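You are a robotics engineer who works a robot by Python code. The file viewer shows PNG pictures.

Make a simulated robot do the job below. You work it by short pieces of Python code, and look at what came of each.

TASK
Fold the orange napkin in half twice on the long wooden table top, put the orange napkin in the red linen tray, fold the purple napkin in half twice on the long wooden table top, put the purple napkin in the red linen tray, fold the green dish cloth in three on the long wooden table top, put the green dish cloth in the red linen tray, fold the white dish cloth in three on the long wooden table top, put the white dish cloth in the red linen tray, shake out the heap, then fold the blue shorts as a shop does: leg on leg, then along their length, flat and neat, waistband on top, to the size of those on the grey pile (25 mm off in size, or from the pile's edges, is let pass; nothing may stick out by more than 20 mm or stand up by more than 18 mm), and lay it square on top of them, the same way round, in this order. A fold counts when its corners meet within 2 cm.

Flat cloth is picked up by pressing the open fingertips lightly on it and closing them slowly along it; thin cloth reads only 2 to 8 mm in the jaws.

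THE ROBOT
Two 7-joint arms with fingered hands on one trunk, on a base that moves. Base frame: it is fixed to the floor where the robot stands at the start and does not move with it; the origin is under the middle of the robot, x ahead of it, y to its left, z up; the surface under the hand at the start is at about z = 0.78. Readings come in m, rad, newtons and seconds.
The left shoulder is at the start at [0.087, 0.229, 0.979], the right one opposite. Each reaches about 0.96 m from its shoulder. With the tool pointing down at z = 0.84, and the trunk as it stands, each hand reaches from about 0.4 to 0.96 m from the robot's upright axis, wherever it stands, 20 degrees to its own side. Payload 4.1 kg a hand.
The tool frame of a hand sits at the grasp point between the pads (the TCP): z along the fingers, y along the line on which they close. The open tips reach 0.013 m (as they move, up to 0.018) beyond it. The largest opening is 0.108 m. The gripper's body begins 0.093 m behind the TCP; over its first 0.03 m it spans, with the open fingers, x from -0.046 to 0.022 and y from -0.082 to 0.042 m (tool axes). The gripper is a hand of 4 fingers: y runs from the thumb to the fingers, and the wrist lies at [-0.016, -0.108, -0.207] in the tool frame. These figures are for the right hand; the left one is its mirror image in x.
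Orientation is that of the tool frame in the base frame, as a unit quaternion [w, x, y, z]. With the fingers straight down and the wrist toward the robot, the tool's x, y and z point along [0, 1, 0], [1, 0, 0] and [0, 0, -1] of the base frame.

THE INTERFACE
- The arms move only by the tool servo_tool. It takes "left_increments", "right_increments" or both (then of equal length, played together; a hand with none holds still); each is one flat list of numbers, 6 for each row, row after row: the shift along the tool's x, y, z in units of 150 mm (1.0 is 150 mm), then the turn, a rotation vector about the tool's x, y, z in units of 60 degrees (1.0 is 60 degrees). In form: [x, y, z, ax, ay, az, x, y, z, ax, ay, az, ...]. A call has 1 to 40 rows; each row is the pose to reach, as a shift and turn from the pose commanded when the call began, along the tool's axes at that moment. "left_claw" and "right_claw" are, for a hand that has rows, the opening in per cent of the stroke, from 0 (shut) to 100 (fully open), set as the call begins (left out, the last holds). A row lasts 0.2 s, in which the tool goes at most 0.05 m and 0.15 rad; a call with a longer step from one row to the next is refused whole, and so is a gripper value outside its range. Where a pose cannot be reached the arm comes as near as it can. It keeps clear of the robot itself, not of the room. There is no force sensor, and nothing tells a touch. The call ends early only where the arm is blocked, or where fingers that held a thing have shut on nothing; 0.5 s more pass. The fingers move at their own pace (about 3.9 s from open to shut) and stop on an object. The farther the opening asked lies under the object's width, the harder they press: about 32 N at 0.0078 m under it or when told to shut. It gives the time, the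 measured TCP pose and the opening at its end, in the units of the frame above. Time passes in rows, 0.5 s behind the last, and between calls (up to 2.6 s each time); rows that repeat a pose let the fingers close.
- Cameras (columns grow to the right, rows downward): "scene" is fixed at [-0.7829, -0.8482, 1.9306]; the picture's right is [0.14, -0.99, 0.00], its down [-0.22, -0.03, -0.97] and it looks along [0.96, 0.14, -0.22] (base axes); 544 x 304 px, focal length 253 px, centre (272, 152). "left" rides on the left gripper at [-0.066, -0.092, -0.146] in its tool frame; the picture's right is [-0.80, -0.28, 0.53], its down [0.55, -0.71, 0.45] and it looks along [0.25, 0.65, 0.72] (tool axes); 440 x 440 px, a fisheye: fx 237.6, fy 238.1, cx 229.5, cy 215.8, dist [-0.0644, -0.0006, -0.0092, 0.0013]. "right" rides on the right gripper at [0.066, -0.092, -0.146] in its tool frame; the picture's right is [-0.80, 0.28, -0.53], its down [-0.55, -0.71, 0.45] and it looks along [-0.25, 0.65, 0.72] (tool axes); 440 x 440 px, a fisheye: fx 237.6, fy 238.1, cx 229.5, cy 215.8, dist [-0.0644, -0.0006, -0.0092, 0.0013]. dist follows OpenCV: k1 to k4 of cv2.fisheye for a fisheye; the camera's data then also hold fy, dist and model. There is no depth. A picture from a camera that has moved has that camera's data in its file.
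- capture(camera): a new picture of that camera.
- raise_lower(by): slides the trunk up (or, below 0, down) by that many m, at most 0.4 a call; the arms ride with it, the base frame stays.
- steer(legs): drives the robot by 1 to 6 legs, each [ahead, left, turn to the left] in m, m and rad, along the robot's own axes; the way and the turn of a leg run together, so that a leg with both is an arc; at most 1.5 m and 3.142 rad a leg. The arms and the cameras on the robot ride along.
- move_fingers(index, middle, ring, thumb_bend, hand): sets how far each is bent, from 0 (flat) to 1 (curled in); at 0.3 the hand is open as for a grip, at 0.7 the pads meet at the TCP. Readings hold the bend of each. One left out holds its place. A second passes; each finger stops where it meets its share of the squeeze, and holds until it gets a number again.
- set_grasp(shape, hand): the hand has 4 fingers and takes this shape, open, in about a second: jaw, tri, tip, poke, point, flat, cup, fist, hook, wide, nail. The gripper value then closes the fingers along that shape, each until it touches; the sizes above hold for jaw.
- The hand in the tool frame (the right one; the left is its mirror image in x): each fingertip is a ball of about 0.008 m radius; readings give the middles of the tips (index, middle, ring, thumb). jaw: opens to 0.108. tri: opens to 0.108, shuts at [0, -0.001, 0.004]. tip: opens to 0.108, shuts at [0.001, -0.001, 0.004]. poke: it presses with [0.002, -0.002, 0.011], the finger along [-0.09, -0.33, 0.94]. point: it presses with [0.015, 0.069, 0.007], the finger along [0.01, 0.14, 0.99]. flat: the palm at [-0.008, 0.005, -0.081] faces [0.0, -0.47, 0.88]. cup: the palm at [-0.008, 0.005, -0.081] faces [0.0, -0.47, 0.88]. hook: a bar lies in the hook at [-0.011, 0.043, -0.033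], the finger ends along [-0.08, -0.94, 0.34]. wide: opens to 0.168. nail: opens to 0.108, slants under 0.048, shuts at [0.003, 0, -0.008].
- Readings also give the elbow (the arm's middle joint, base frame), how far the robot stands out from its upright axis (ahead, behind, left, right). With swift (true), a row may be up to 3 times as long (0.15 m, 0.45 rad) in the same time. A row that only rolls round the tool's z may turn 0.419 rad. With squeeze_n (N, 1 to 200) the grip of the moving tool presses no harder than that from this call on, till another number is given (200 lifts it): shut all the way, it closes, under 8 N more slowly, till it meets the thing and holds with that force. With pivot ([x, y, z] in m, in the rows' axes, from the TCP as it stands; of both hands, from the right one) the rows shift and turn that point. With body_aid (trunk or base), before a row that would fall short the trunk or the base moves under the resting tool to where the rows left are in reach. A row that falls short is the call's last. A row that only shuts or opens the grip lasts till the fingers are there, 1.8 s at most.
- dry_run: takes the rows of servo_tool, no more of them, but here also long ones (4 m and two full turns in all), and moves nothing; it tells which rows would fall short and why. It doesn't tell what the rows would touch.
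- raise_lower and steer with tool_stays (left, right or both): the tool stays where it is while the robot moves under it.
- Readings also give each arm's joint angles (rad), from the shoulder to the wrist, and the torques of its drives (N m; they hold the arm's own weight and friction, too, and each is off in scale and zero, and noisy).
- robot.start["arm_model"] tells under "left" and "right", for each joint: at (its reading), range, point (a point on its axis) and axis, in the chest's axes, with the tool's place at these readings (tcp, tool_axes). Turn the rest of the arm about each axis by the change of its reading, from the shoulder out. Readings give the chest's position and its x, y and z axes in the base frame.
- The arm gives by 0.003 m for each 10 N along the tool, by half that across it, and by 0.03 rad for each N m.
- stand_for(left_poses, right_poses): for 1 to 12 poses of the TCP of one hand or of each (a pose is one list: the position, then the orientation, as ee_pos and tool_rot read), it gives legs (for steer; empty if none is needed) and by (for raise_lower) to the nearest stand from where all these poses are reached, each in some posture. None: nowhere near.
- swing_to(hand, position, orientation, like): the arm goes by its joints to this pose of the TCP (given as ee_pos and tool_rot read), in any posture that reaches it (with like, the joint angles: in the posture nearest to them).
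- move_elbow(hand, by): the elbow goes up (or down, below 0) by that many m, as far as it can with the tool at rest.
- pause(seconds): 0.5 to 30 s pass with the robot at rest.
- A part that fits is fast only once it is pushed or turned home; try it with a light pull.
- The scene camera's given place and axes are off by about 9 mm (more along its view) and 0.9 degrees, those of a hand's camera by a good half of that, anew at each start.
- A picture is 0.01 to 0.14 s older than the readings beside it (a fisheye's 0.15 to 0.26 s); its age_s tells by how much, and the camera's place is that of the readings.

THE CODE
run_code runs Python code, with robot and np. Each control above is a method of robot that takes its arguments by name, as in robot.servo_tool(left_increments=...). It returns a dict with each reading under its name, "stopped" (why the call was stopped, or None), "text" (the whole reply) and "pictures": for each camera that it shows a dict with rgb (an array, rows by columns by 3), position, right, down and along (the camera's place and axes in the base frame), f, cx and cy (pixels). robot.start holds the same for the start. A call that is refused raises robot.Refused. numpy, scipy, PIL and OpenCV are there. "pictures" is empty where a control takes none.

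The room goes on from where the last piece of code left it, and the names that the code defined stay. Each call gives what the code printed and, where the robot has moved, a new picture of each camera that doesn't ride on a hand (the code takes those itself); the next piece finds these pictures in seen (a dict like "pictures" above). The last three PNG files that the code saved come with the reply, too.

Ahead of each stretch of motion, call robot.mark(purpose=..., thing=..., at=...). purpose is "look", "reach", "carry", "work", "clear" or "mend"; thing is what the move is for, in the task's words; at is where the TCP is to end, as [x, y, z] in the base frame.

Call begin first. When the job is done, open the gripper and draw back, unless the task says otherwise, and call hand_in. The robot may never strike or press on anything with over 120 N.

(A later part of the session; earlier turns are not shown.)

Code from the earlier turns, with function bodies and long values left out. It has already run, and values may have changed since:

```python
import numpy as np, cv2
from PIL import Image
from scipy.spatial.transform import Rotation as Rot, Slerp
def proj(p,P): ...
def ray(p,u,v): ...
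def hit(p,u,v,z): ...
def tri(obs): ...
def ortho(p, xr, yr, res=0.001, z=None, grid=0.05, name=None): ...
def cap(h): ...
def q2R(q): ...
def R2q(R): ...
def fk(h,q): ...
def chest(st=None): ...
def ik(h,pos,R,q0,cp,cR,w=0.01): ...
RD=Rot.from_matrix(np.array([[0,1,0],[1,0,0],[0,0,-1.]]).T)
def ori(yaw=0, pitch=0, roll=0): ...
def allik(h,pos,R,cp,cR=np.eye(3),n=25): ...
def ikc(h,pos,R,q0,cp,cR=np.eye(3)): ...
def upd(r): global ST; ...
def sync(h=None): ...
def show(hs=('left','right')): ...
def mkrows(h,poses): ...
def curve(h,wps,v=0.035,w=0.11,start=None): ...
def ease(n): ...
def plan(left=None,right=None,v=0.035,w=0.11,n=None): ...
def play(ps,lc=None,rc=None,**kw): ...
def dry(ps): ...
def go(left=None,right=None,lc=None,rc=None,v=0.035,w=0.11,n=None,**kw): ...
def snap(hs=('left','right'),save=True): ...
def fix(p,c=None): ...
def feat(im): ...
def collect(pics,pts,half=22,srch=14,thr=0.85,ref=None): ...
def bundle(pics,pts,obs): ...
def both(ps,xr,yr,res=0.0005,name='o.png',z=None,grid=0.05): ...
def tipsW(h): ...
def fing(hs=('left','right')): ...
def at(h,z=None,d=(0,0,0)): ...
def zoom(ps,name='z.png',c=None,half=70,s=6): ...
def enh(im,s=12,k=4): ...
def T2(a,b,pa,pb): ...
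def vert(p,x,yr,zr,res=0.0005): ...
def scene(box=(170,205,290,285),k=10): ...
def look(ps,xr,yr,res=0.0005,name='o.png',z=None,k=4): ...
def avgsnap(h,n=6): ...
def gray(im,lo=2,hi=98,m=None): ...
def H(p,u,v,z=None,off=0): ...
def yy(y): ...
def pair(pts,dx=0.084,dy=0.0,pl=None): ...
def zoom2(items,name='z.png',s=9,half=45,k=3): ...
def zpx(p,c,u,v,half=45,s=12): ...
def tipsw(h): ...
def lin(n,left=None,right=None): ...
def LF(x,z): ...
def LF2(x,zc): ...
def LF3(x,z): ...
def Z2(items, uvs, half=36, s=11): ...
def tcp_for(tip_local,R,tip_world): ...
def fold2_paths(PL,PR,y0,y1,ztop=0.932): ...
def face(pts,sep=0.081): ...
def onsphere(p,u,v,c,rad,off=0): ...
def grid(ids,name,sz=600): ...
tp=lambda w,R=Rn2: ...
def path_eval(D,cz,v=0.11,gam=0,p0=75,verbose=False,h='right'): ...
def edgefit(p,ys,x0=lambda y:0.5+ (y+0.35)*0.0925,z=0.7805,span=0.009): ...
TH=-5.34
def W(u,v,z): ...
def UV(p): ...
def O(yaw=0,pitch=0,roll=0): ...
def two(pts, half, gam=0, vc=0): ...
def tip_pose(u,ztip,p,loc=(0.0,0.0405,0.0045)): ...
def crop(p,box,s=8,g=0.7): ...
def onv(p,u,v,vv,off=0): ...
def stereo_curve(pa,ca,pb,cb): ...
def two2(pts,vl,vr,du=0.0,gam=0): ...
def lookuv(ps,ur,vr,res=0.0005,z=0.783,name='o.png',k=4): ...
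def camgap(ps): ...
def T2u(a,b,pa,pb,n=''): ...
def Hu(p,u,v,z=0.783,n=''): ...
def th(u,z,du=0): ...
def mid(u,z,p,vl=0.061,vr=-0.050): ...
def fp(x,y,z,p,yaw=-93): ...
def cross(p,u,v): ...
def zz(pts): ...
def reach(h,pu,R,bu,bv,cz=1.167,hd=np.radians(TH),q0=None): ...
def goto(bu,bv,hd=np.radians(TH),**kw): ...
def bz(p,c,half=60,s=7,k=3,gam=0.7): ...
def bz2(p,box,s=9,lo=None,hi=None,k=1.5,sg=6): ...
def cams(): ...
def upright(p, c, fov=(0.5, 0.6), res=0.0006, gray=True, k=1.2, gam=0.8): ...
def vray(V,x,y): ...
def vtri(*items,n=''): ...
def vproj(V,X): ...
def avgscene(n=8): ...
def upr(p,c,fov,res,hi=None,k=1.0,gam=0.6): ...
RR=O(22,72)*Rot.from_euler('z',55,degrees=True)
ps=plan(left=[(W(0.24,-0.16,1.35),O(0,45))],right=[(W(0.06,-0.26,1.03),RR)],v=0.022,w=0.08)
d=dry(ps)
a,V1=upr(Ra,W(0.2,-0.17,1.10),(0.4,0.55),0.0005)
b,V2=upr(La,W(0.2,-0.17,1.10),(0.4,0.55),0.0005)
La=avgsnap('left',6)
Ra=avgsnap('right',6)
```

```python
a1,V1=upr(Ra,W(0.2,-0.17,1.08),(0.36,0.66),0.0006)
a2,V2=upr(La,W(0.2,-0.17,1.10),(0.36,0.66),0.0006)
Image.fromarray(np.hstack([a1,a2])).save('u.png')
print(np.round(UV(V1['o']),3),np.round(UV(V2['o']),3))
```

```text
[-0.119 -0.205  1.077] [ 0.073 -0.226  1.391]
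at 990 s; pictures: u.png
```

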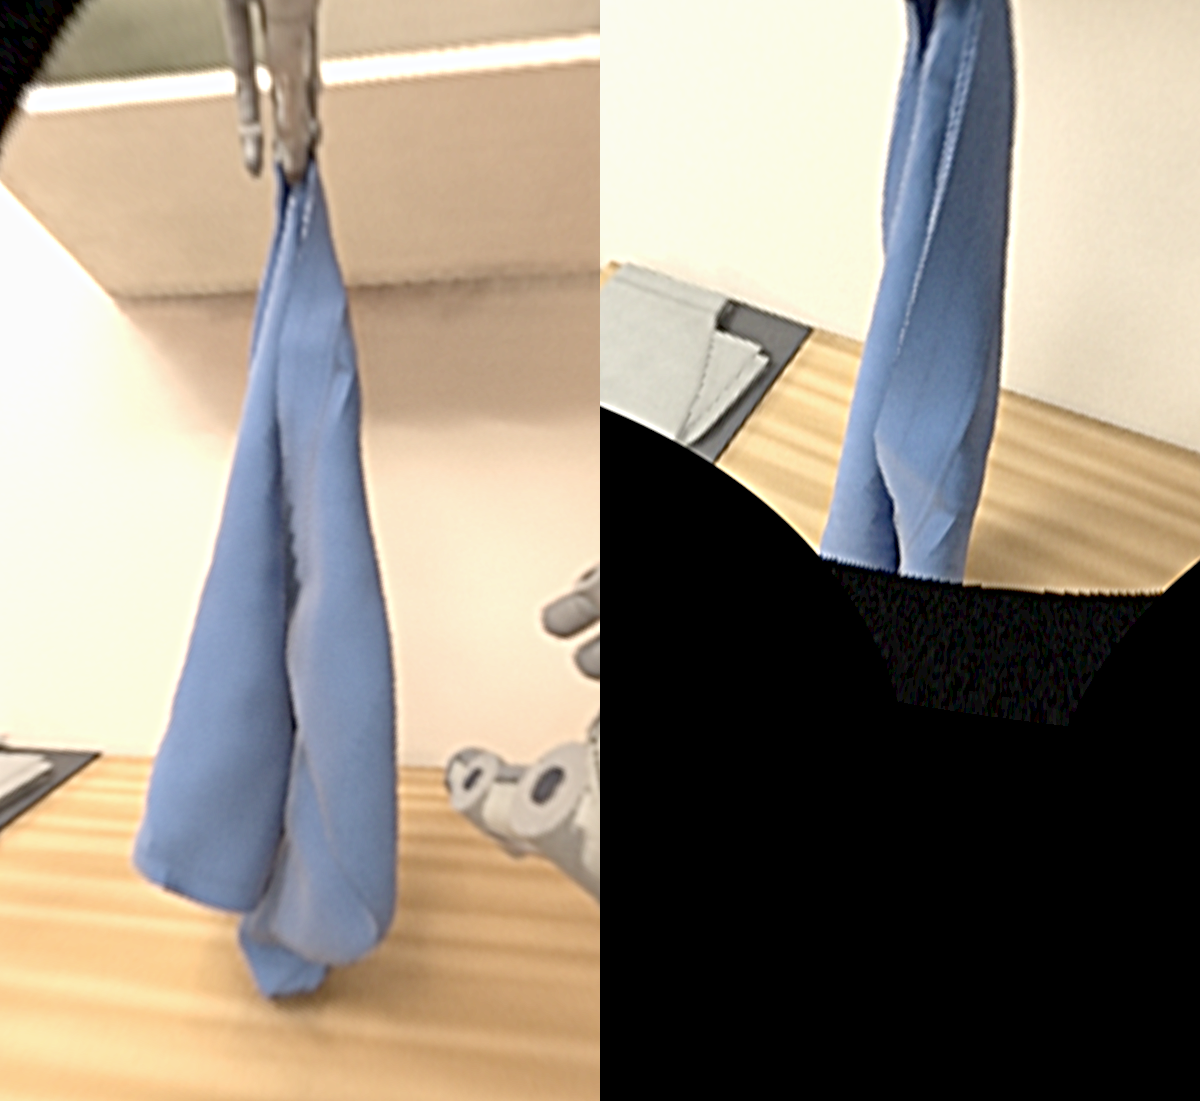

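```python
vtri((V1,303,597),(V2,278,435),n='kink')
vtri((V1,345,375),(V2,365,435),n='x')
vtri((V1,300,710),(V2,295,505),n='k2')
for px in [(330,840),(340,960),(375,920),(395,850),(290,850),(270,995),(135,860),(250,910),(290,650),(390,650)]:
    o,d=vray(V1,*px)
    out=[]
    for u in (0.15,0.2,0.25):
        t=(u-UV(o)[0])/(UV(o+d)[0]-UV(o)[0]); out.append(np.round(UV(o+t*d),3))
    print(px,out)
# overlay: rays of V1 features in V2
im=a2.copy()
for px,c in [((303,597),(255,0,0)),((300,710),(0,160,0)),((330,840),(255,0,255)),((345,375),(0,0,0))]:
    o,d=vray(V1,*px)
    for u in np.arange(0.12,0.33,0.02):
        t=(u-UV(o)[0])/(UV(o+d)[0]-UV(o)[0]); q=vproj(V2,o+t*d); cv2.circle(im,(int(q[0]),int(q[1])),2,c,-1)
        if abs(u-0.2)<1e-3: cv2.circle(im,(int(q[0]),int(q[1])),5,c,1)
Image.fromarray(im[:800]).resize((900,1200)).save('u.png')
```

```text
kink [ 0.3012 -0.1344  1.0518] [0.0281, 0.0281]
x [ 0.2244 -0.194   1.1929] [0.0025, 0.0025]
k2 [ 0.3004 -0.1399  0.9591] [0.0197, 0.0197]
(330, 840) [array([ 0.15 , -0.191,  0.934]), array([ 0.2  , -0.188,  0.908]), array([ 0.25 , -0.185,  0.881])]
(340, 960) [array([ 0.15 , -0.195,  0.875]), array([ 0.2  , -0.194,  0.838]), array([ 0.25 , -0.192,  0.8  ])]
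(375, 920) [array([ 0.15 , -0.213,  0.896]), array([ 0.2  , -0.214,  0.863]), array([ 0.25 , -0.216,  0.829])]
(395, 850) [array([ 0.15 , -0.223,  0.931]), array([ 0.2  , -0.226,  0.904]), array([ 0.25 , -0.229,  0.877])]
(290, 850) [array([ 0.15 , -0.17 ,  0.928]), array([ 0.2  , -0.164,  0.901]), array([ 0.25 , -0.158,  0.873])]
(270, 995) [array([ 0.15 , -0.16 ,  0.855]), array([ 0.2  , -0.152,  0.813]), array([ 0.25 , -0.144,  0.772])]
(135, 860) [array([ 0.15 , -0.089,  0.918]), array([ 0.2  , -0.068,  0.889]), array([ 0.25 , -0.046,  0.859])]
(250, 910) [array([ 0.15 , -0.15 ,  0.897]), array([ 0.2  , -0.14 ,  0.863]), array([ 0.25, -0.13,  0.83])]
(290, 650) [array([ 0.15 , -0.17 ,  1.029]), array([ 0.2  , -0.164,  1.02 ]), array([ 0.25 , -0.158,  1.011])]
(390, 650) [array([ 0.15, -0.22,  1.03]), array([ 0.2  , -0.223,  1.021]), array([ 0.25 , -0.226,  1.012])]
at 990 s; pictures: u.png
```

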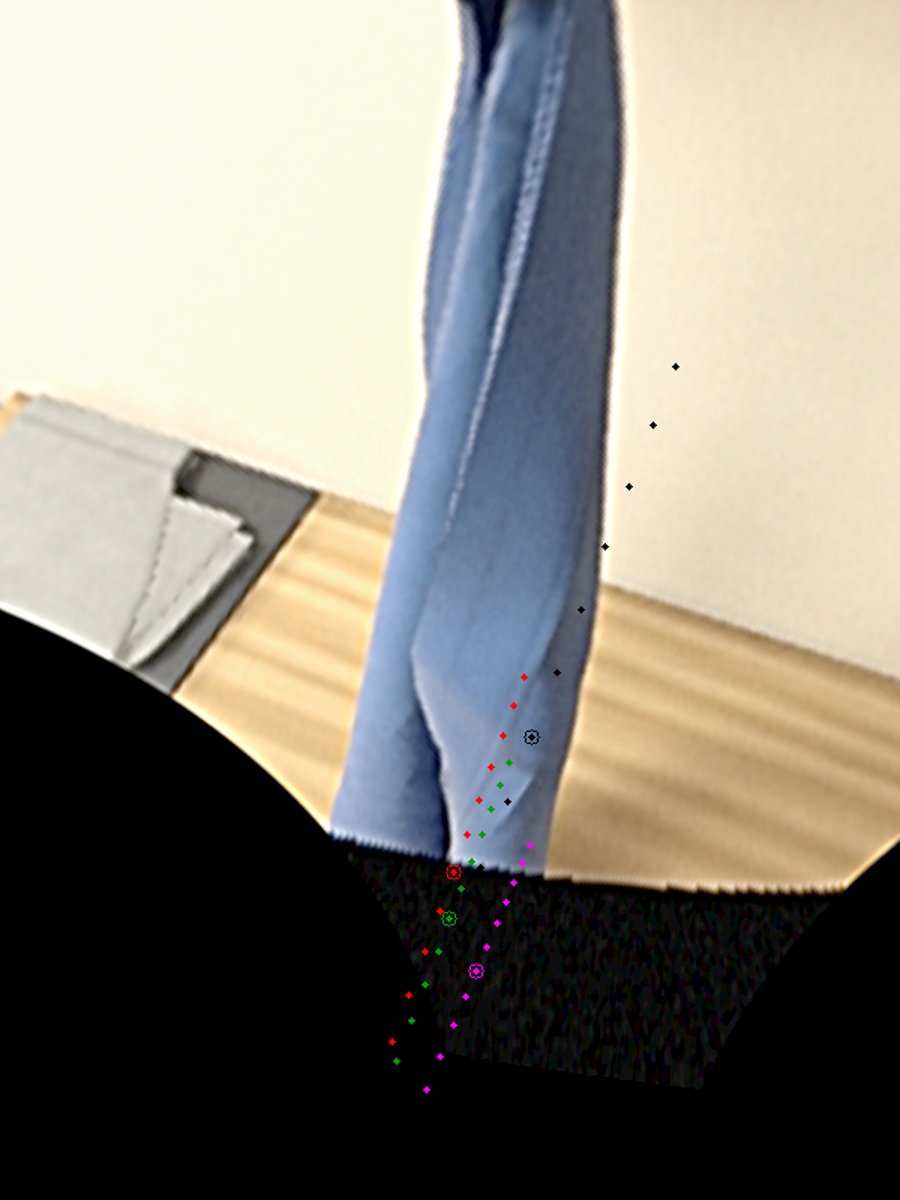

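```python
names=[k for k in globals() if k.startswith('H') and k[1:].isdigit()]
print(sorted(names))
ims=[]
for k in sorted(names):
    x=globals()[k]
    try:
        l,r=x[0],x[1]
        print(k,np.round(UV(l['tcp']),3),np.round((Rot.from_euler('z',-TH,degrees=True)*l['R']*RD.inv()).as_euler('zyx',degrees=True)),np.round(UV(r['position']),3))
        c=l['tcp']+np.array([0,0,-0.28])
        a,V=upr(r,c,(0.40,0.72),0.001)
        cv2.putText(a,k,(10,30),0,1,(255,0,0),2); ims.append(a)
    except Exception as e: print(k,e)
n=len(ims); 
while len(ims)%4: ims.append(np.zeros_like(ims[0]))
Image.fromarray(np.vstack([np.hstack(ims[i:i+4]) for i in range(0,len(ims),4)])).save('u.png')
```

```text
['H1', 'H2', 'H3', 'H4', 'H5', 'H6', 'H7', 'H8']
H1 [0.06 0.02 1.02] [-42. -32. -26.] [ 0.028 -0.259  1.239]
H2 [0.06 0.02 1.2 ] [-42. -32. -26.] [ 0.028 -0.395  1.405]
H3 [ 0.12  -0.169  1.259] [-76. -43. -69.] [ 0.028 -0.397  1.405]
H4 [ 0.148 -0.203  1.245] [-46. -37. -75.] [ 0.028 -0.397  1.405]
H5 [ 0.199 -0.132  1.409] [ 54. -24.  30.] [-0.099 -0.426  1.122]
H6 [ 0.2   -0.131  1.41 ] [ 54. -24.  30.] [-0.148 -0.13   1.052]
H7 [ 0.079 -0.15   1.2  ] [  0. -42.   1.] [-0.125 -0.525  1.031]
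H8 [ 0.239 -0.161  1.35 ] [ -0. -45.  -0.] [-0.111 -0.208  1.078]
at 990 s; pictures: u.png
```

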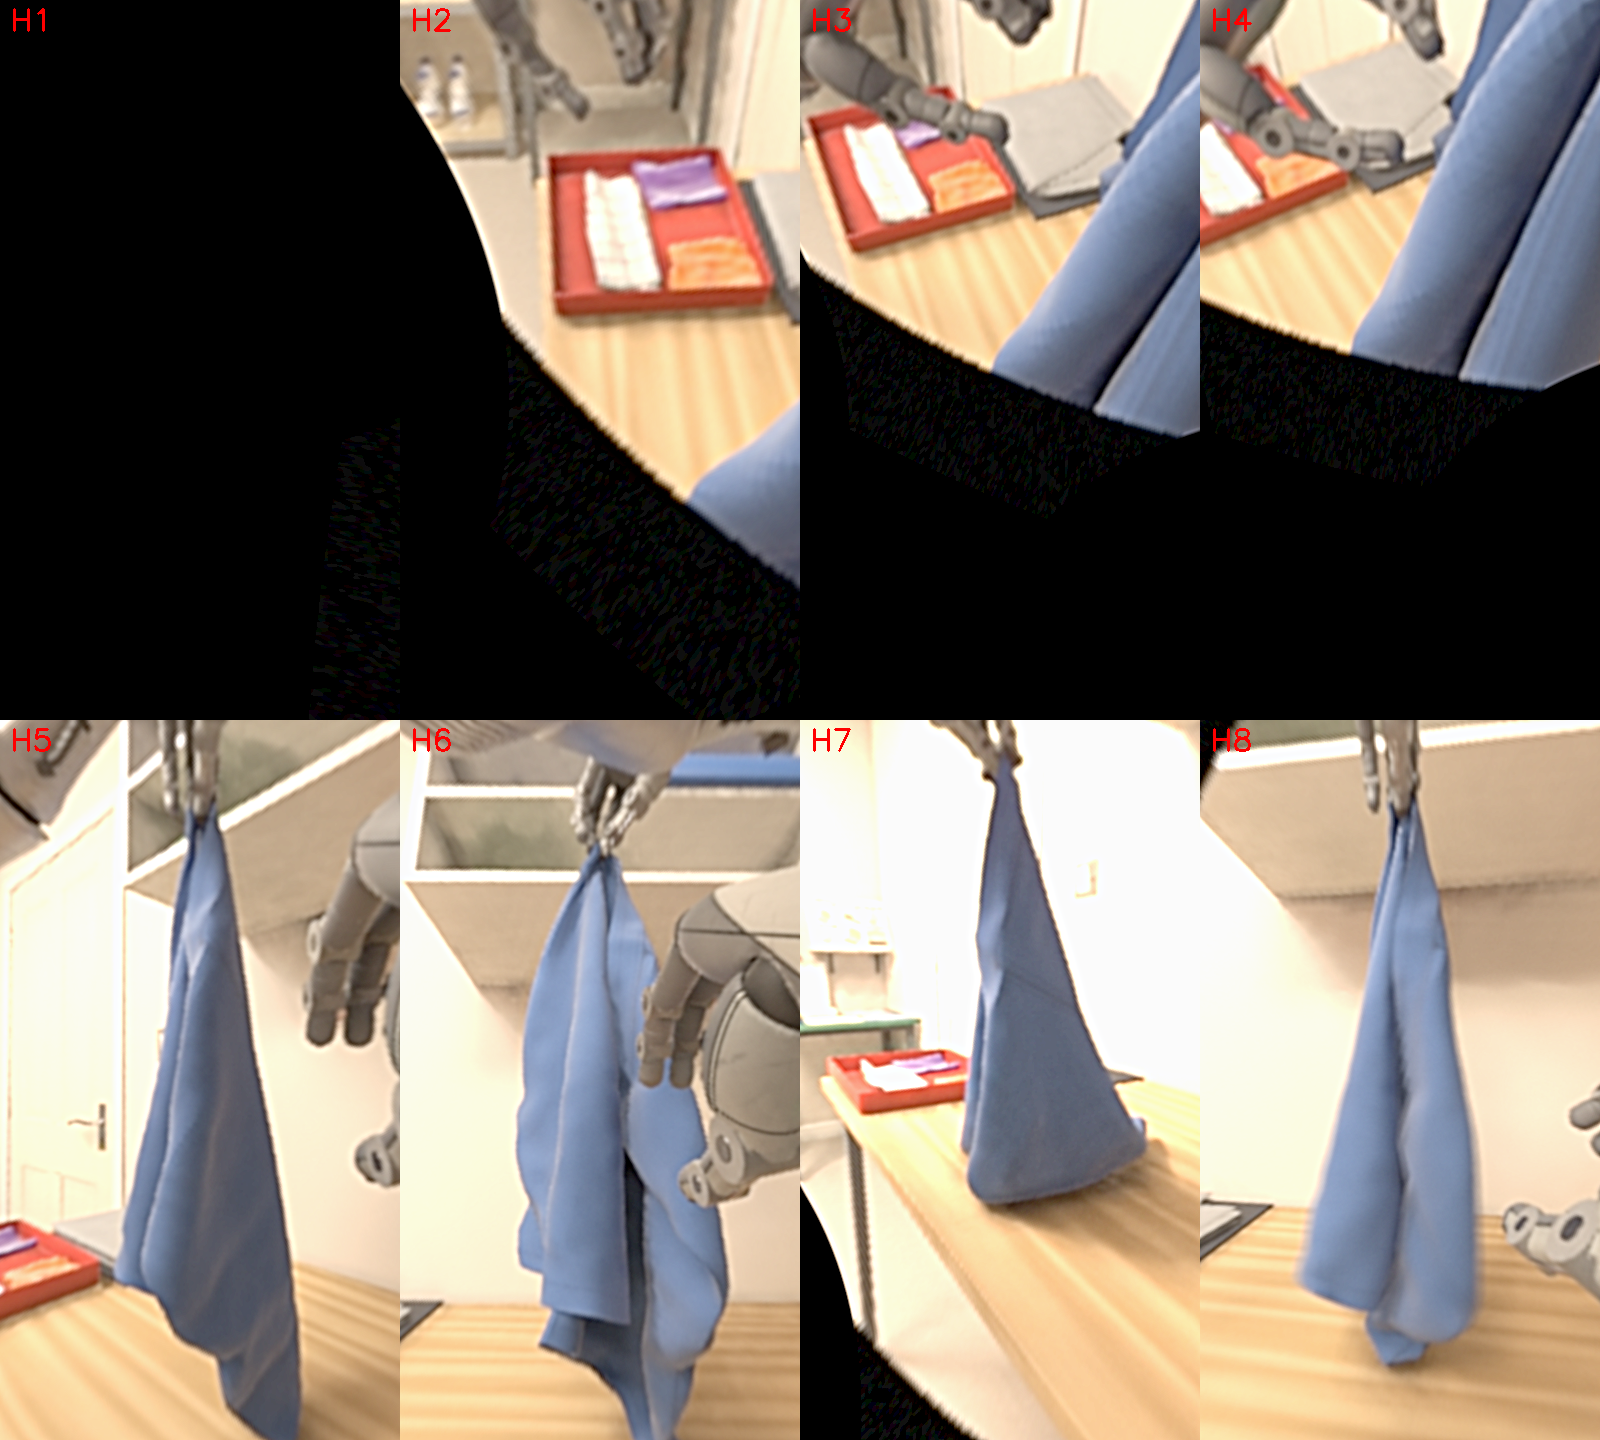

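```python
Rz=lambda a:Rot.from_euler('z',a,degrees=True)
for yaw in (0,10,20):
  for pit in (65,75,85):
    for rl in (75,88):
        R=O(yaw,pit)*Rz(rl)
        o=[]
        for p in [(0.10,-0.205,0.99),(0.19,-0.195,0.99)]:
            q,e,m=reach('right',p,R,-0.498,-0.15,1.347); o+= [round(e,3),round(m,2)]
        print(yaw,pit,rl,o,np.round(q,2))
```

```text
0 65 75 [np.float64(0.0), np.float64(0.33), np.float64(0.0), np.float64(0.33)] [ 0.38 -0.08 -0.57  1.62  2.    1.46 -0.88]
0 65 88 [np.float64(0.0), np.float64(0.29), np.float64(0.0), np.float64(0.29)] [ 0.4  -0.12 -0.51  1.61  2.07  1.53 -0.76]
0 75 75 [np.float64(0.0), np.float64(0.36), np.float64(0.0), np.float64(0.34)] [ 0.37 -0.06 -0.63  1.55  1.87  1.43 -0.66]
0 75 88 [np.float64(0.0), np.float64(0.32), np.float64(0.0), np.float64(0.31)] [ 0.39 -0.09 -0.58  1.57  1.96  1.47 -0.55]
0 85 75 [np.float64(0.0), np.float64(0.37), np.float64(0.0), np.float64(0.35)] [ 0.39 -0.05 -0.69  1.44  1.72  1.43 -0.42]
0 85 88 [np.float64(0.0), np.float64(0.35), np.float64(0.0), np.float64(0.33)] [ 0.39 -0.07 -0.64  1.48  1.84  1.45 -0.33]
10 65 75 [np.float64(0.0), np.float64(0.43), np.float64(0.0), np.float64(0.41)] [ 0.33  0.01 -0.56  1.73  2.13  1.3  -0.96]
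10 65 88 [np.float64(0.0), np.float64(0.38), np.float64(0.0), np.float64(0.36)] [ 0.34 -0.04 -0.5   1.73  2.2   1.38 -0.86]
10 75 75 [np.float64(0.0), np.float64(0.46), np.float64(0.0), np.float64(0.44)] [ 0.32  0.03 -0.63  1.67  1.97  1.25 -0.71]
10 75 88 [np.float64(0.0), np.float64(0.42), np.float64(0.0), np.float64(0.4)] [ 0.33 -0.   -0.58  1.68  2.08  1.31 -0.63]
10 85 75 [np.float64(0.0), np.float64(0.47), np.float64(0.0), np.float64(0.44)] [ 0.33  0.04 -0.7   1.57  1.8   1.25 -0.44]
10 85 88 [np.float64(0.0), np.float64(0.45), np.float64(0.0), np.float64(0.42)] [ 0.33  0.02 -0.65  1.61  1.93  1.27 -0.38]
20 65 75 [np.float64(0.0), np.float64(0.46), np.float64(0.0), np.float64(0.5)] [ 0.29  0.1  -0.54  1.8   2.29  1.13 -1.04]
20 65 88 [np.float64(0.0), np.float64(0.46), np.float64(0.0), np.float64(0.44)] [ 0.3   0.04 -0.48  1.8   2.36  1.22 -0.96]
20 75 75 [np.float64(0.0), np.float64(0.52), np.float64(0.0), np.float64(0.53)] [ 0.29  0.13 -0.61  1.75  2.1   1.07 -0.76]
20 75 88 [np.float64(0.0), np.float64(0.5), np.float64(0.0), np.float64(0.49)] [ 0.29  0.09 -0.55  1.77  2.23  1.14 -0.71]
20 85 75 [np.float64(0.0), np.float64(0.58), np.float64(0.0), np.float64(0.54)] [ 0.3   0.13 -0.69  1.66  1.89  1.07 -0.45]
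20 85 88 [np.float64(0.0), np.float64(0.55), np.float64(0.0), np.float64(0.51)] [ 0.29  0.11 -0.63  1.7   2.05  1.09 -0.42]
at 990 s; pictures: none, as the robot has not moved
```

```python
RG=O(14,75)*Rz(86)
robot.mark(purpose='reach',thing='blue shorts',at=[float(x) for x in W(0.19,-0.195,0.99)])
R0pic=Ra; V10=V1
ps=plan(right=[(W(0.095,-0.215,0.99),RG)],v=0.025,w=0.09)
d=dry(ps)
if 'every row is in reach' in d['text']:
    play(ps,rc=68)
    Ra=avgsnap('right',6); La=avgsnap('left',2); cams(); show(('right',)); print(np.round([UV(t) for t in tipsw('right')],3))
    a1,V1=upr(Ra,W(0.17,-0.18,1.04),(0.36,0.56),0.0005); a0,V0=upr(R0pic,W(0.17,-0.18,1.04),(0.36,0.56),0.0005)
    Image.fromarray(np.hstack([a0,a1])).save('u.png')
```

```text
every row is in reach
right fingertips at the last pose, as now bent (base frame): [[0.59, -0.535, 1.0], [0.585, -0.537, 0.982], [0.577, -0.539, 0.966], [0.575, -0.472, 0.985]]
right pos [0.5786, -0.505, 0.9907] err [-0.0007 -0.0021  0.0007] [-0.006  0.    -0.001] w 0.0717 q [ 0.16  0.19 -0.75  2.01  2.09  1.41 -0.68] el [0.127, -0.681, 0.975]
[[ 0.112 -0.257  1.001]
 [ 0.107 -0.26   0.983]
 [ 0.099 -0.264  0.967]
 [ 0.085 -0.175  0.982]]
at 993 s; pictures: scene, cams.png, u.png
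```

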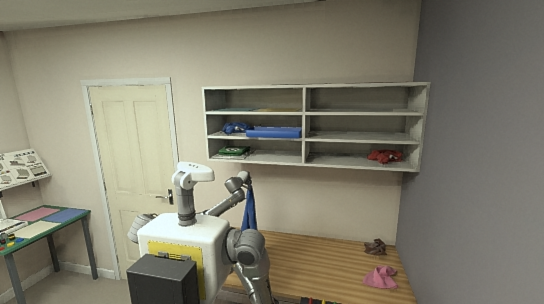

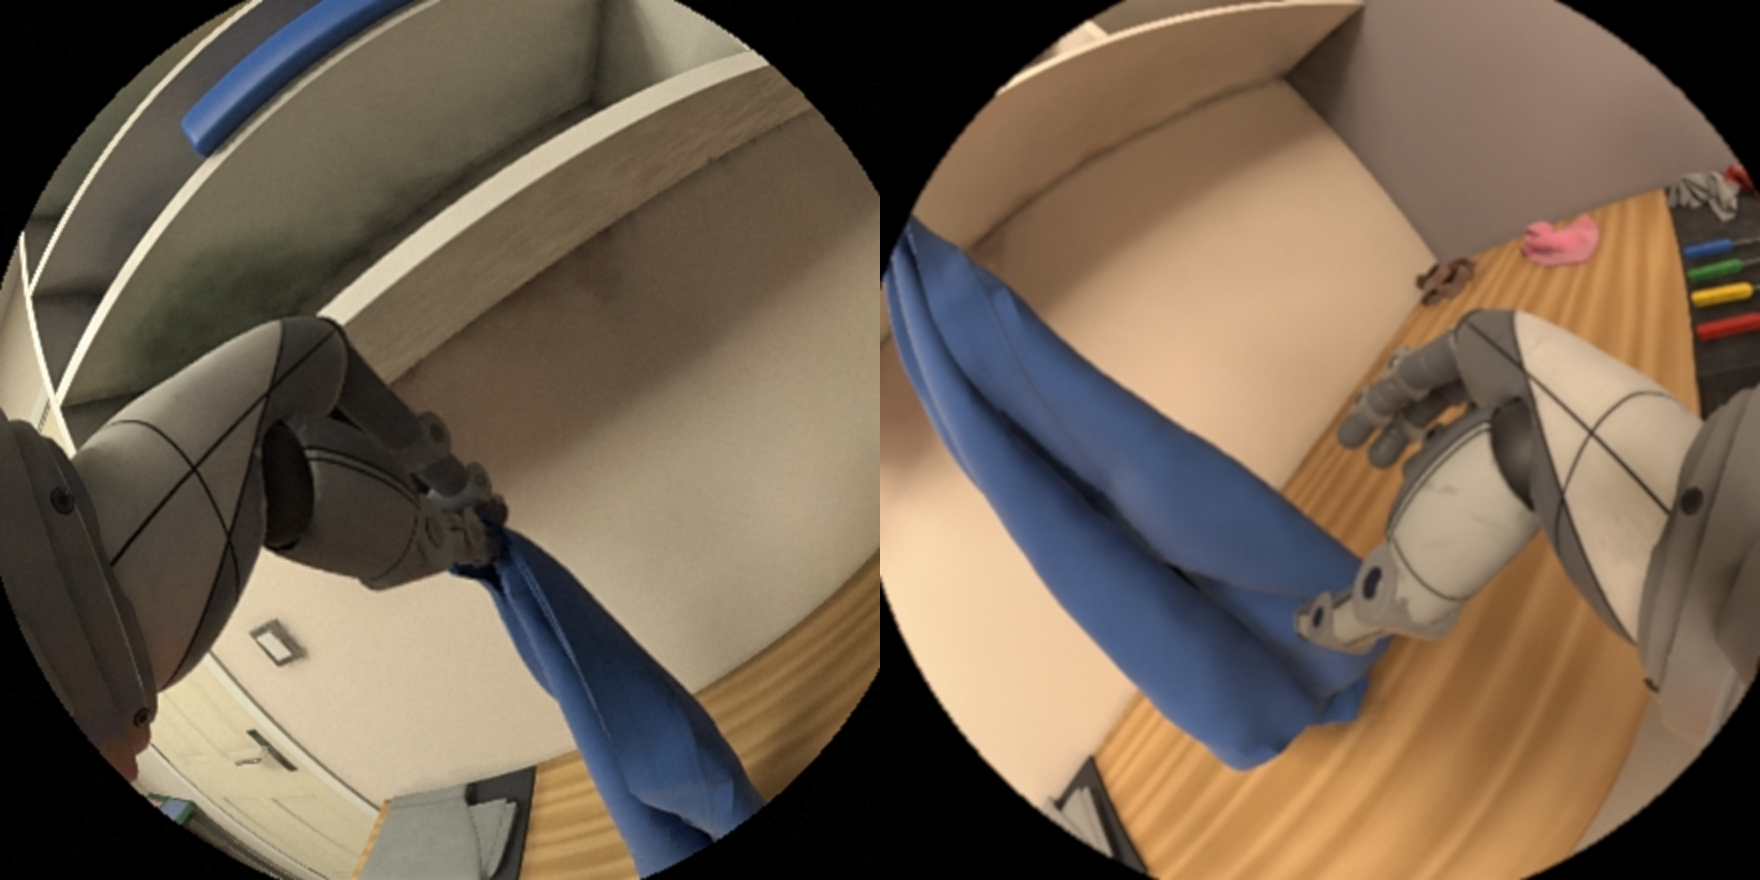

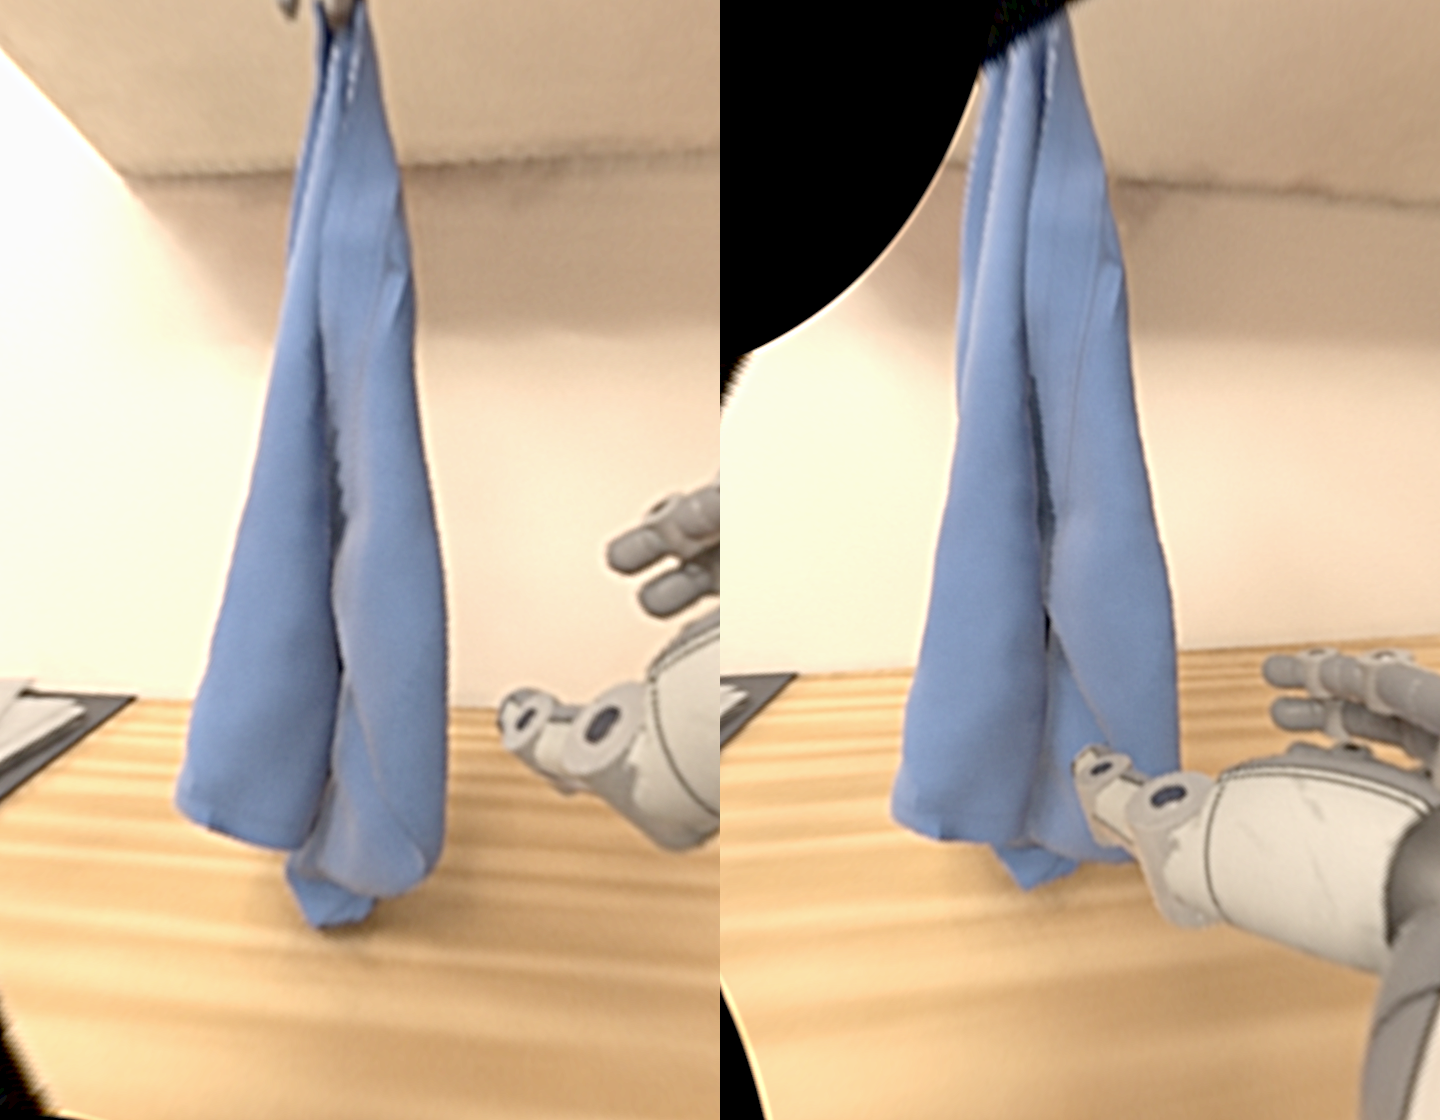

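```python
vtri((V0,403,278),(V1,398,268),n='pocket')
vtri((V0,315,925),(V1,310,888),n='low')
vtri((V0,213,826),(V1,222,838),n='hem')
vtri((V0,178,800),(V1,172,815),n='hemL')
vtri((V0,342,670),(V1,327,625),n='dark')
vtri((V0,360,515),(V1,342,525),n='bend')
# epipolar: for ridge points in V0, show u along their ray in V1
im=a1.copy()
for px,c in [((345,640),(255,0,0)),((360,715),(0,160,0)),((378,780),(255,0,255)),((447,700),(0,0,0))]:
    o,d=vray(V0,*px)
    for u in np.arange(0.12,0.29,0.02):
        t=(u-UV(o)[0])/(UV(o+d)[0]-UV(o)[0]); q=vproj(V1,o+t*d); cv2.circle(im,(int(q[0]),int(q[1])),2,c,-1)
        if abs(u-0.2)<1e-3: cv2.circle(im,(int(q[0]),int(q[1])),5,c,1); print(px,np.round(UV(o+t*d),3))
Image.fromarray(np.hstack([a0[400:950,150:550],im[400:950,150:550]])).resize((1600,1100),Image.BICUBIC).save('u.png')
```

```text
pocket [ 0.1828 -0.2     1.1777] [0.0001, 0.0001]
low [ 0.2022 -0.1507  0.813 ] [0.0012, 0.0012]
hem [ 0.1462 -0.1086  0.9087] [0.0002, 0.0002]
hemL [ 0.1665 -0.0815  0.9089] [0.0009, 0.0009]
dark [ 0.2299 -0.1658  0.9743] [0.0105, 0.0105]
bend [ 0.2008 -0.1758  1.0573] [0.0039, 0.0039]
(345, 640) [ 0.2   -0.169  0.991]
(360, 715) [ 0.2   -0.177  0.947]
(378, 780) [ 0.2   -0.188  0.908]
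(447, 700) [ 0.2   -0.227  0.957]
at 993 s; pictures: u.png
```

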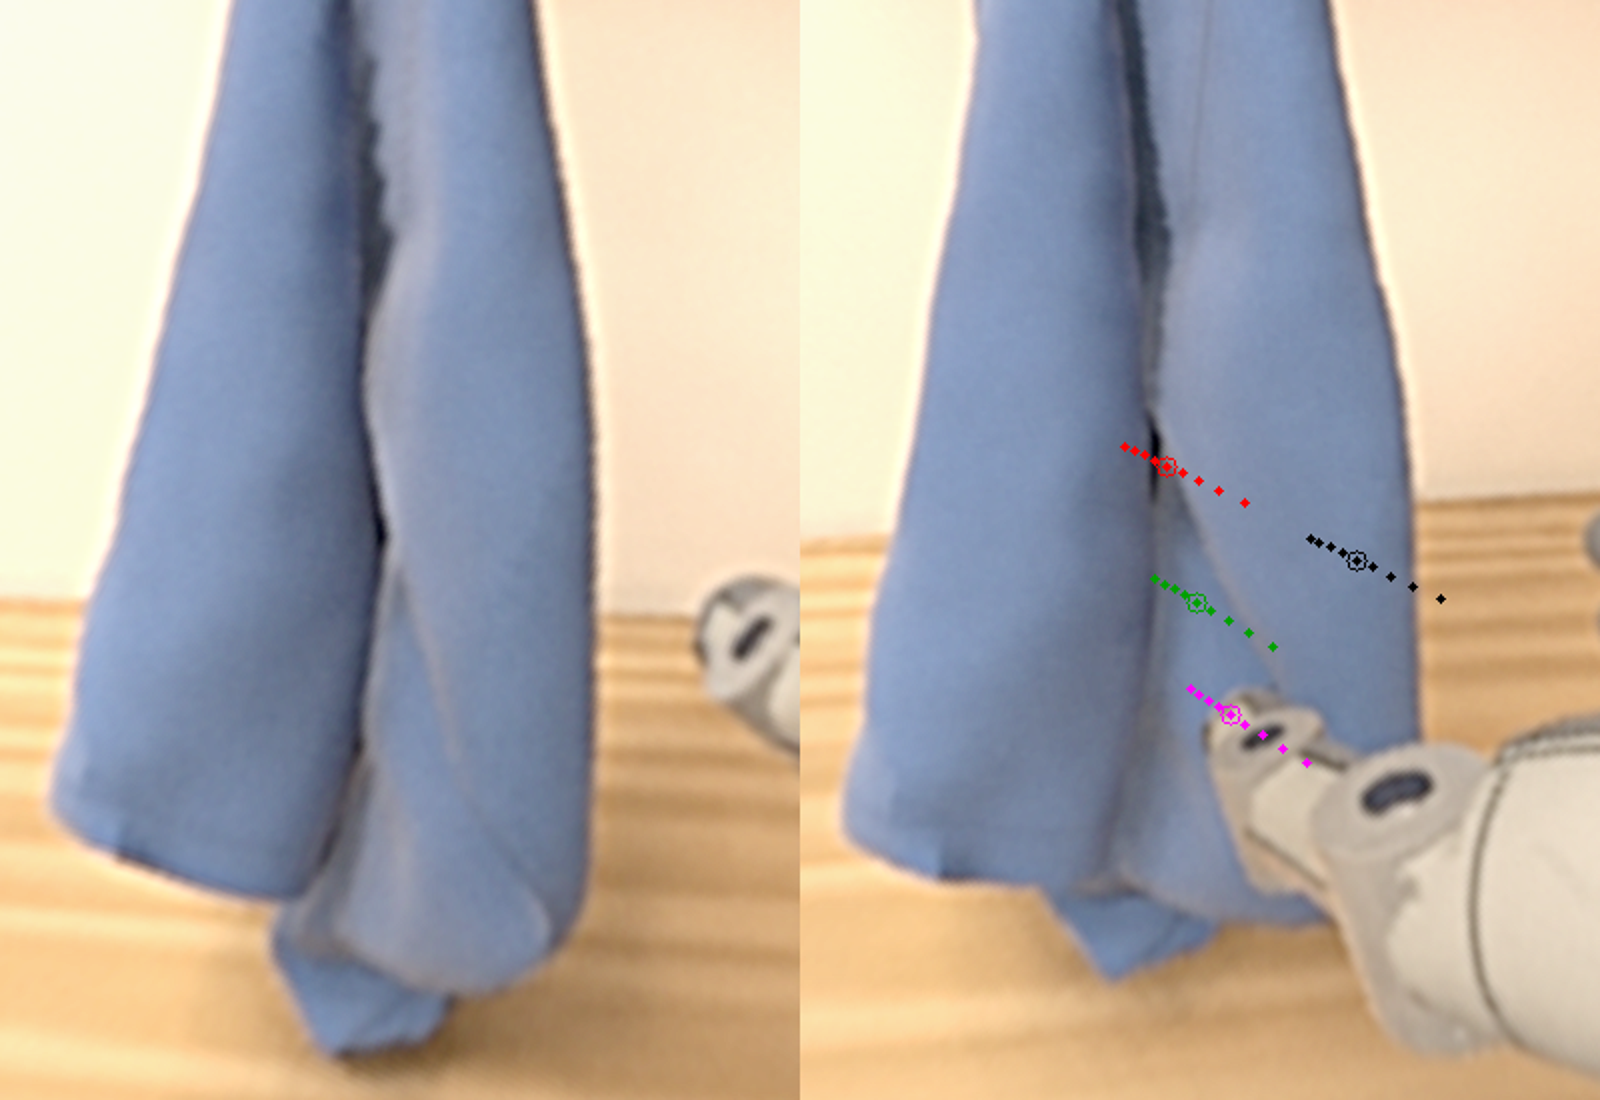

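```python
Ra=avgsnap('right',16)
def enh(p,c,fov,res,k=2.0,s=6):
    a,V=upright(p,c,fov,res,gray=False); a=a.astype(np.float32)
    g=a.mean(2); m=a[...,2]>a[...,0]+10
    lo,hi=np.percentile(g[m],0.3),np.percentile(g[m],99)
    g=(g-lo)/(hi-lo); g=g+k*(cv2.GaussianBlur(g,(0,0),s*0.35)-cv2.GaussianBlur(g,(0,0),s*2))
    rb=(a[...,0]/(a[...,2]+1)); l2,h2=np.percentile(rb[m],1),np.percentile(rb[m],98); rb=(cv2.GaussianBlur(rb,(0,0),2)-l2)/(h2-l2)
    return np.clip(g*230,0,255).astype(np.uint8),np.clip(rb*230,0,255).astype(np.uint8),V
g,rb,V1z=enh(Ra,W(0.18,-0.18,1.06),(0.17,0.33),0.00025)
Image.fromarray(np.hstack([g,rb])).save('u.png')
```

```text
at 993 s; pictures: u.png
```

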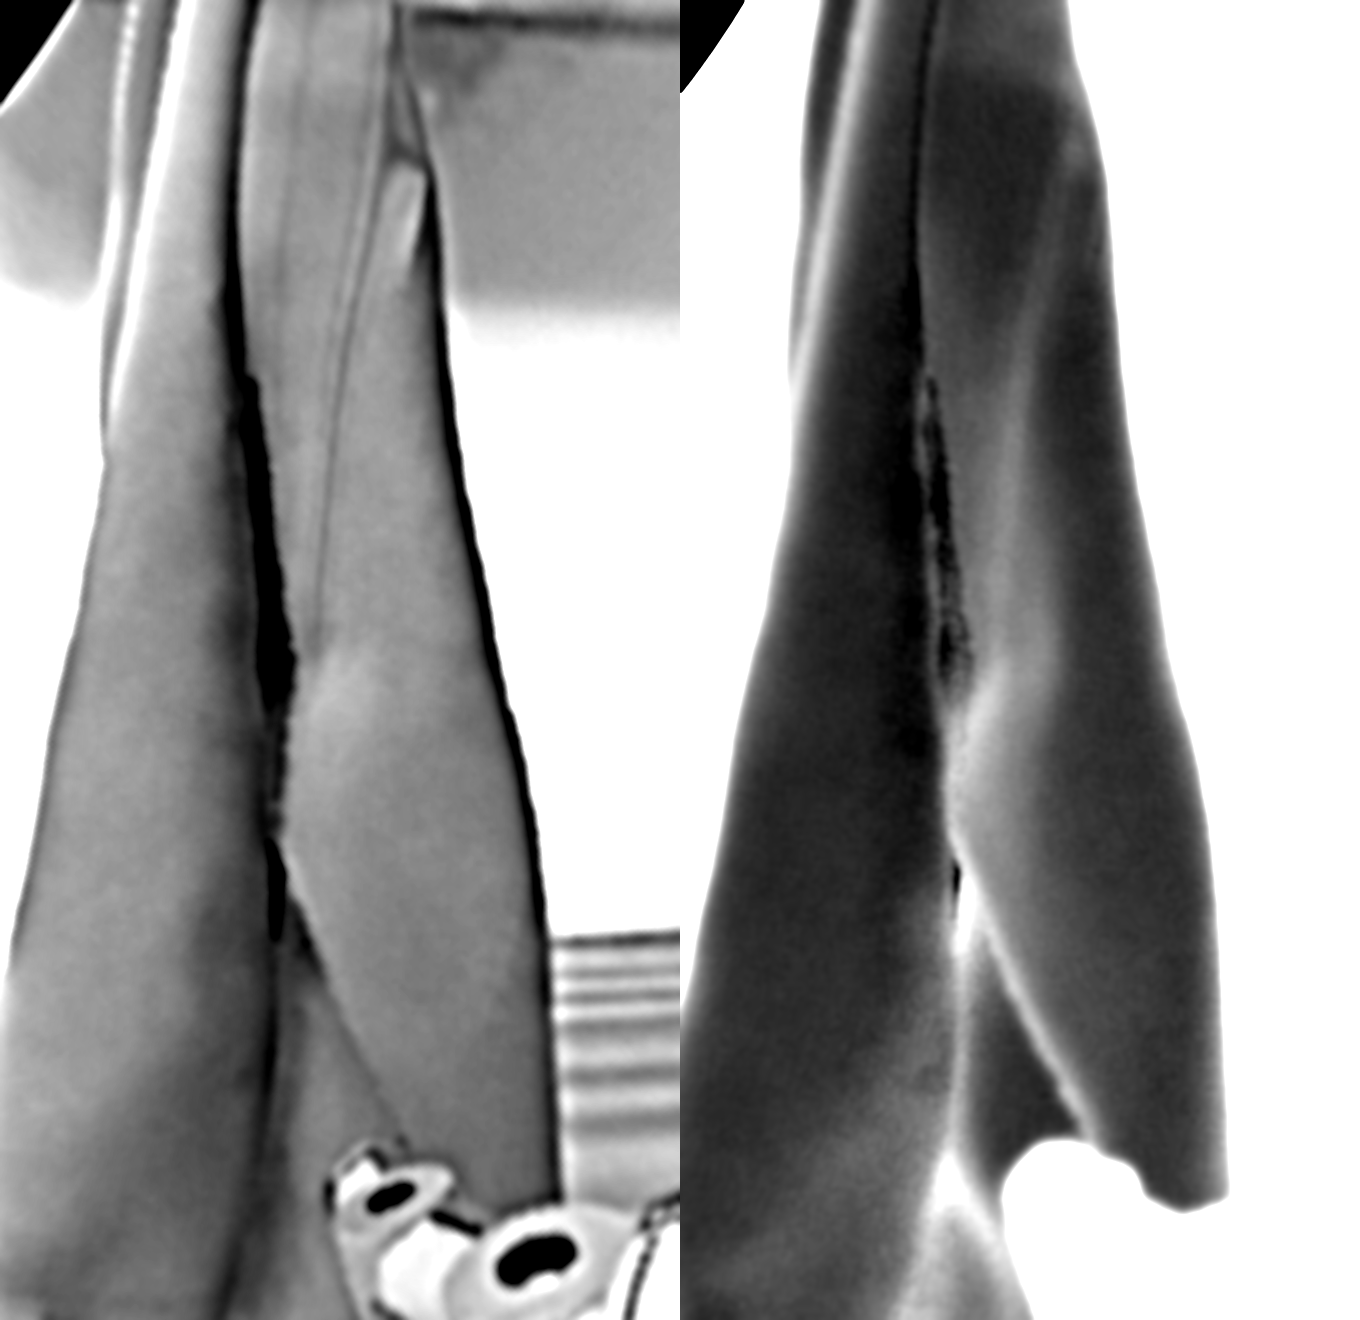

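```python
robot.mark(purpose='reach',thing='blue shorts',at=[float(x) for x in W(0.19,-0.196,1.02)])
ps=plan(right=[(W(0.125,-0.200,1.012),RG),(W(0.19,-0.196,1.02),RG)],v=0.013,w=0.09)
d=dry(ps)
if 'every row is in reach' in d['text']:
    play(ps,rc=58)
    Ra=avgsnap('right',2); La=avgsnap('left',2); cams(); show(('right',)); print(np.round([UV(t) for t in tipsw('right')],3))
    a1,V1=upr(Ra,W(0.19,-0.18,1.04),(0.26,0.40),0.0004)
    Image.fromarray(a1).save('u.png')
```

```text
every row is in reach
right fingertips at the last pose, as now bent (base frame): [[0.688, -0.537, 1.031], [0.684, -0.539, 1.013], [0.676, -0.542, 0.997], [0.669, -0.452, 1.012]]
right pos [0.6752, -0.4948, 1.0209] err [-0.0004 -0.002   0.0009] [-0.006  0.    -0.001] w 0.0622 q [ 0.4   0.15 -0.67  1.81  2.22  1.4  -0.67] el [0.219, -0.667, 1.005]
[[ 0.206 -0.233  1.03 ]
 [ 0.2   -0.236  1.013]
 [ 0.193 -0.241  0.997]
 [ 0.181 -0.16   1.013]]
at 996 s; pictures: scene, cams.png, u.png
```

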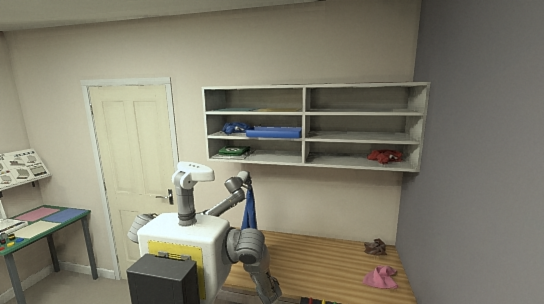

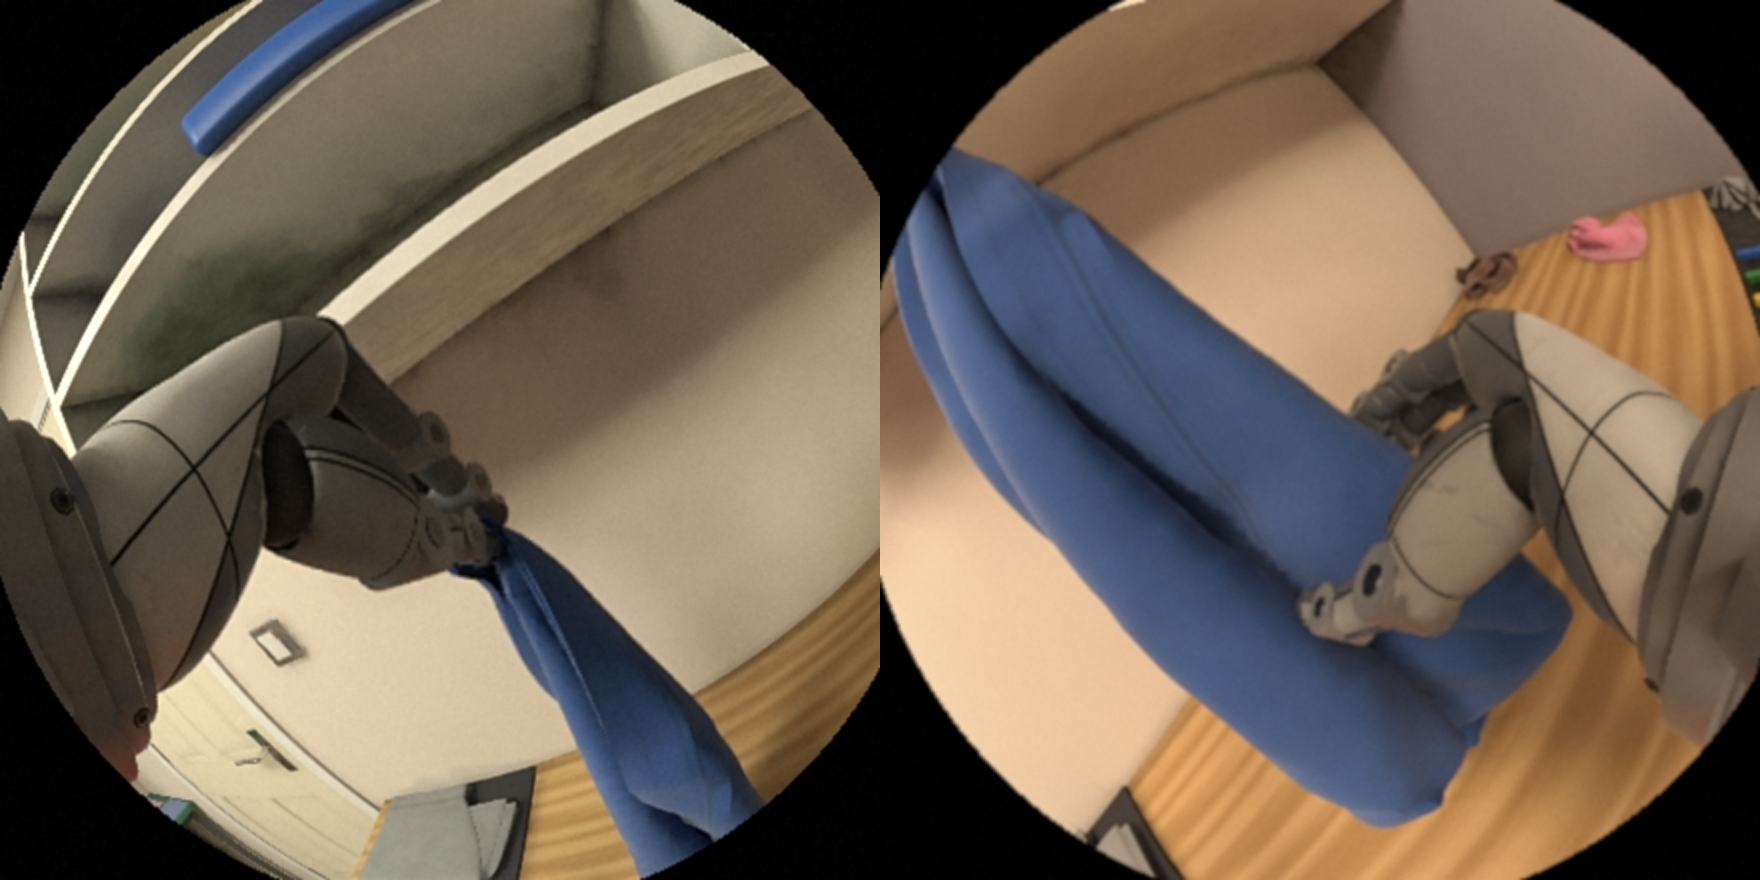

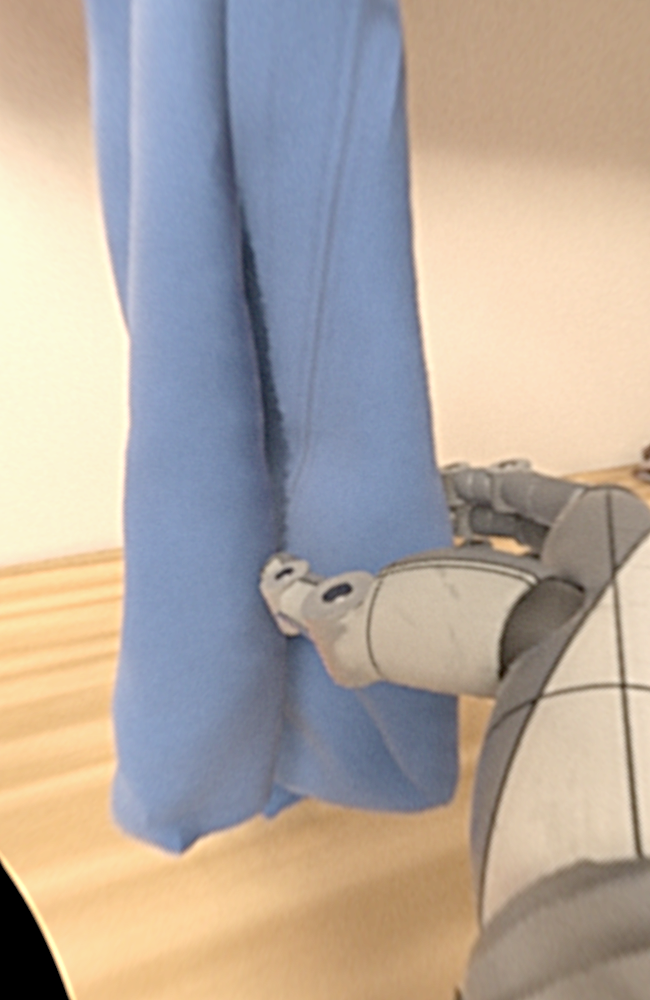

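```python
a=lin(3,right=(W(0.204,-0.194,1.022),RG))['right']
r=play({'right':a+[a[-1]]*10},rc=0,squeeze_n=32)
Ra=avgsnap('right',2); La=avgsnap('left',2); cams(); show(('right',)); fing(('right',))
a1,V1=upr(Ra,W(0.19,-0.18,1.04),(0.26,0.40),0.0004)
Image.fromarray(a1).save('u.png')
```

```text
right pos [0.6891, -0.4943, 1.0225] err [-0.0007 -0.0022  0.0005] [-0.006  0.    -0.001] w 0.0 q [ 0.43  0.14 -0.65  1.77  2.24  1.39 -0.67] el [0.229, -0.663, 1.009]
right w 0.0 bend [0.7, 0.71, 0.72, 0.69] tips [[0.0093, 0.0024, 0.0044], [-0.0098, 0.0045, 0.0047], [-0.0284, -0.0015, -0.0004], [-0.0001, -0.0119, 0.0041]] tq [18.89, -3.53, 4.63, 13.54, -1.32, -0.55, -0.16]
at 1000 s; pictures: scene, cams.png, u.png
```

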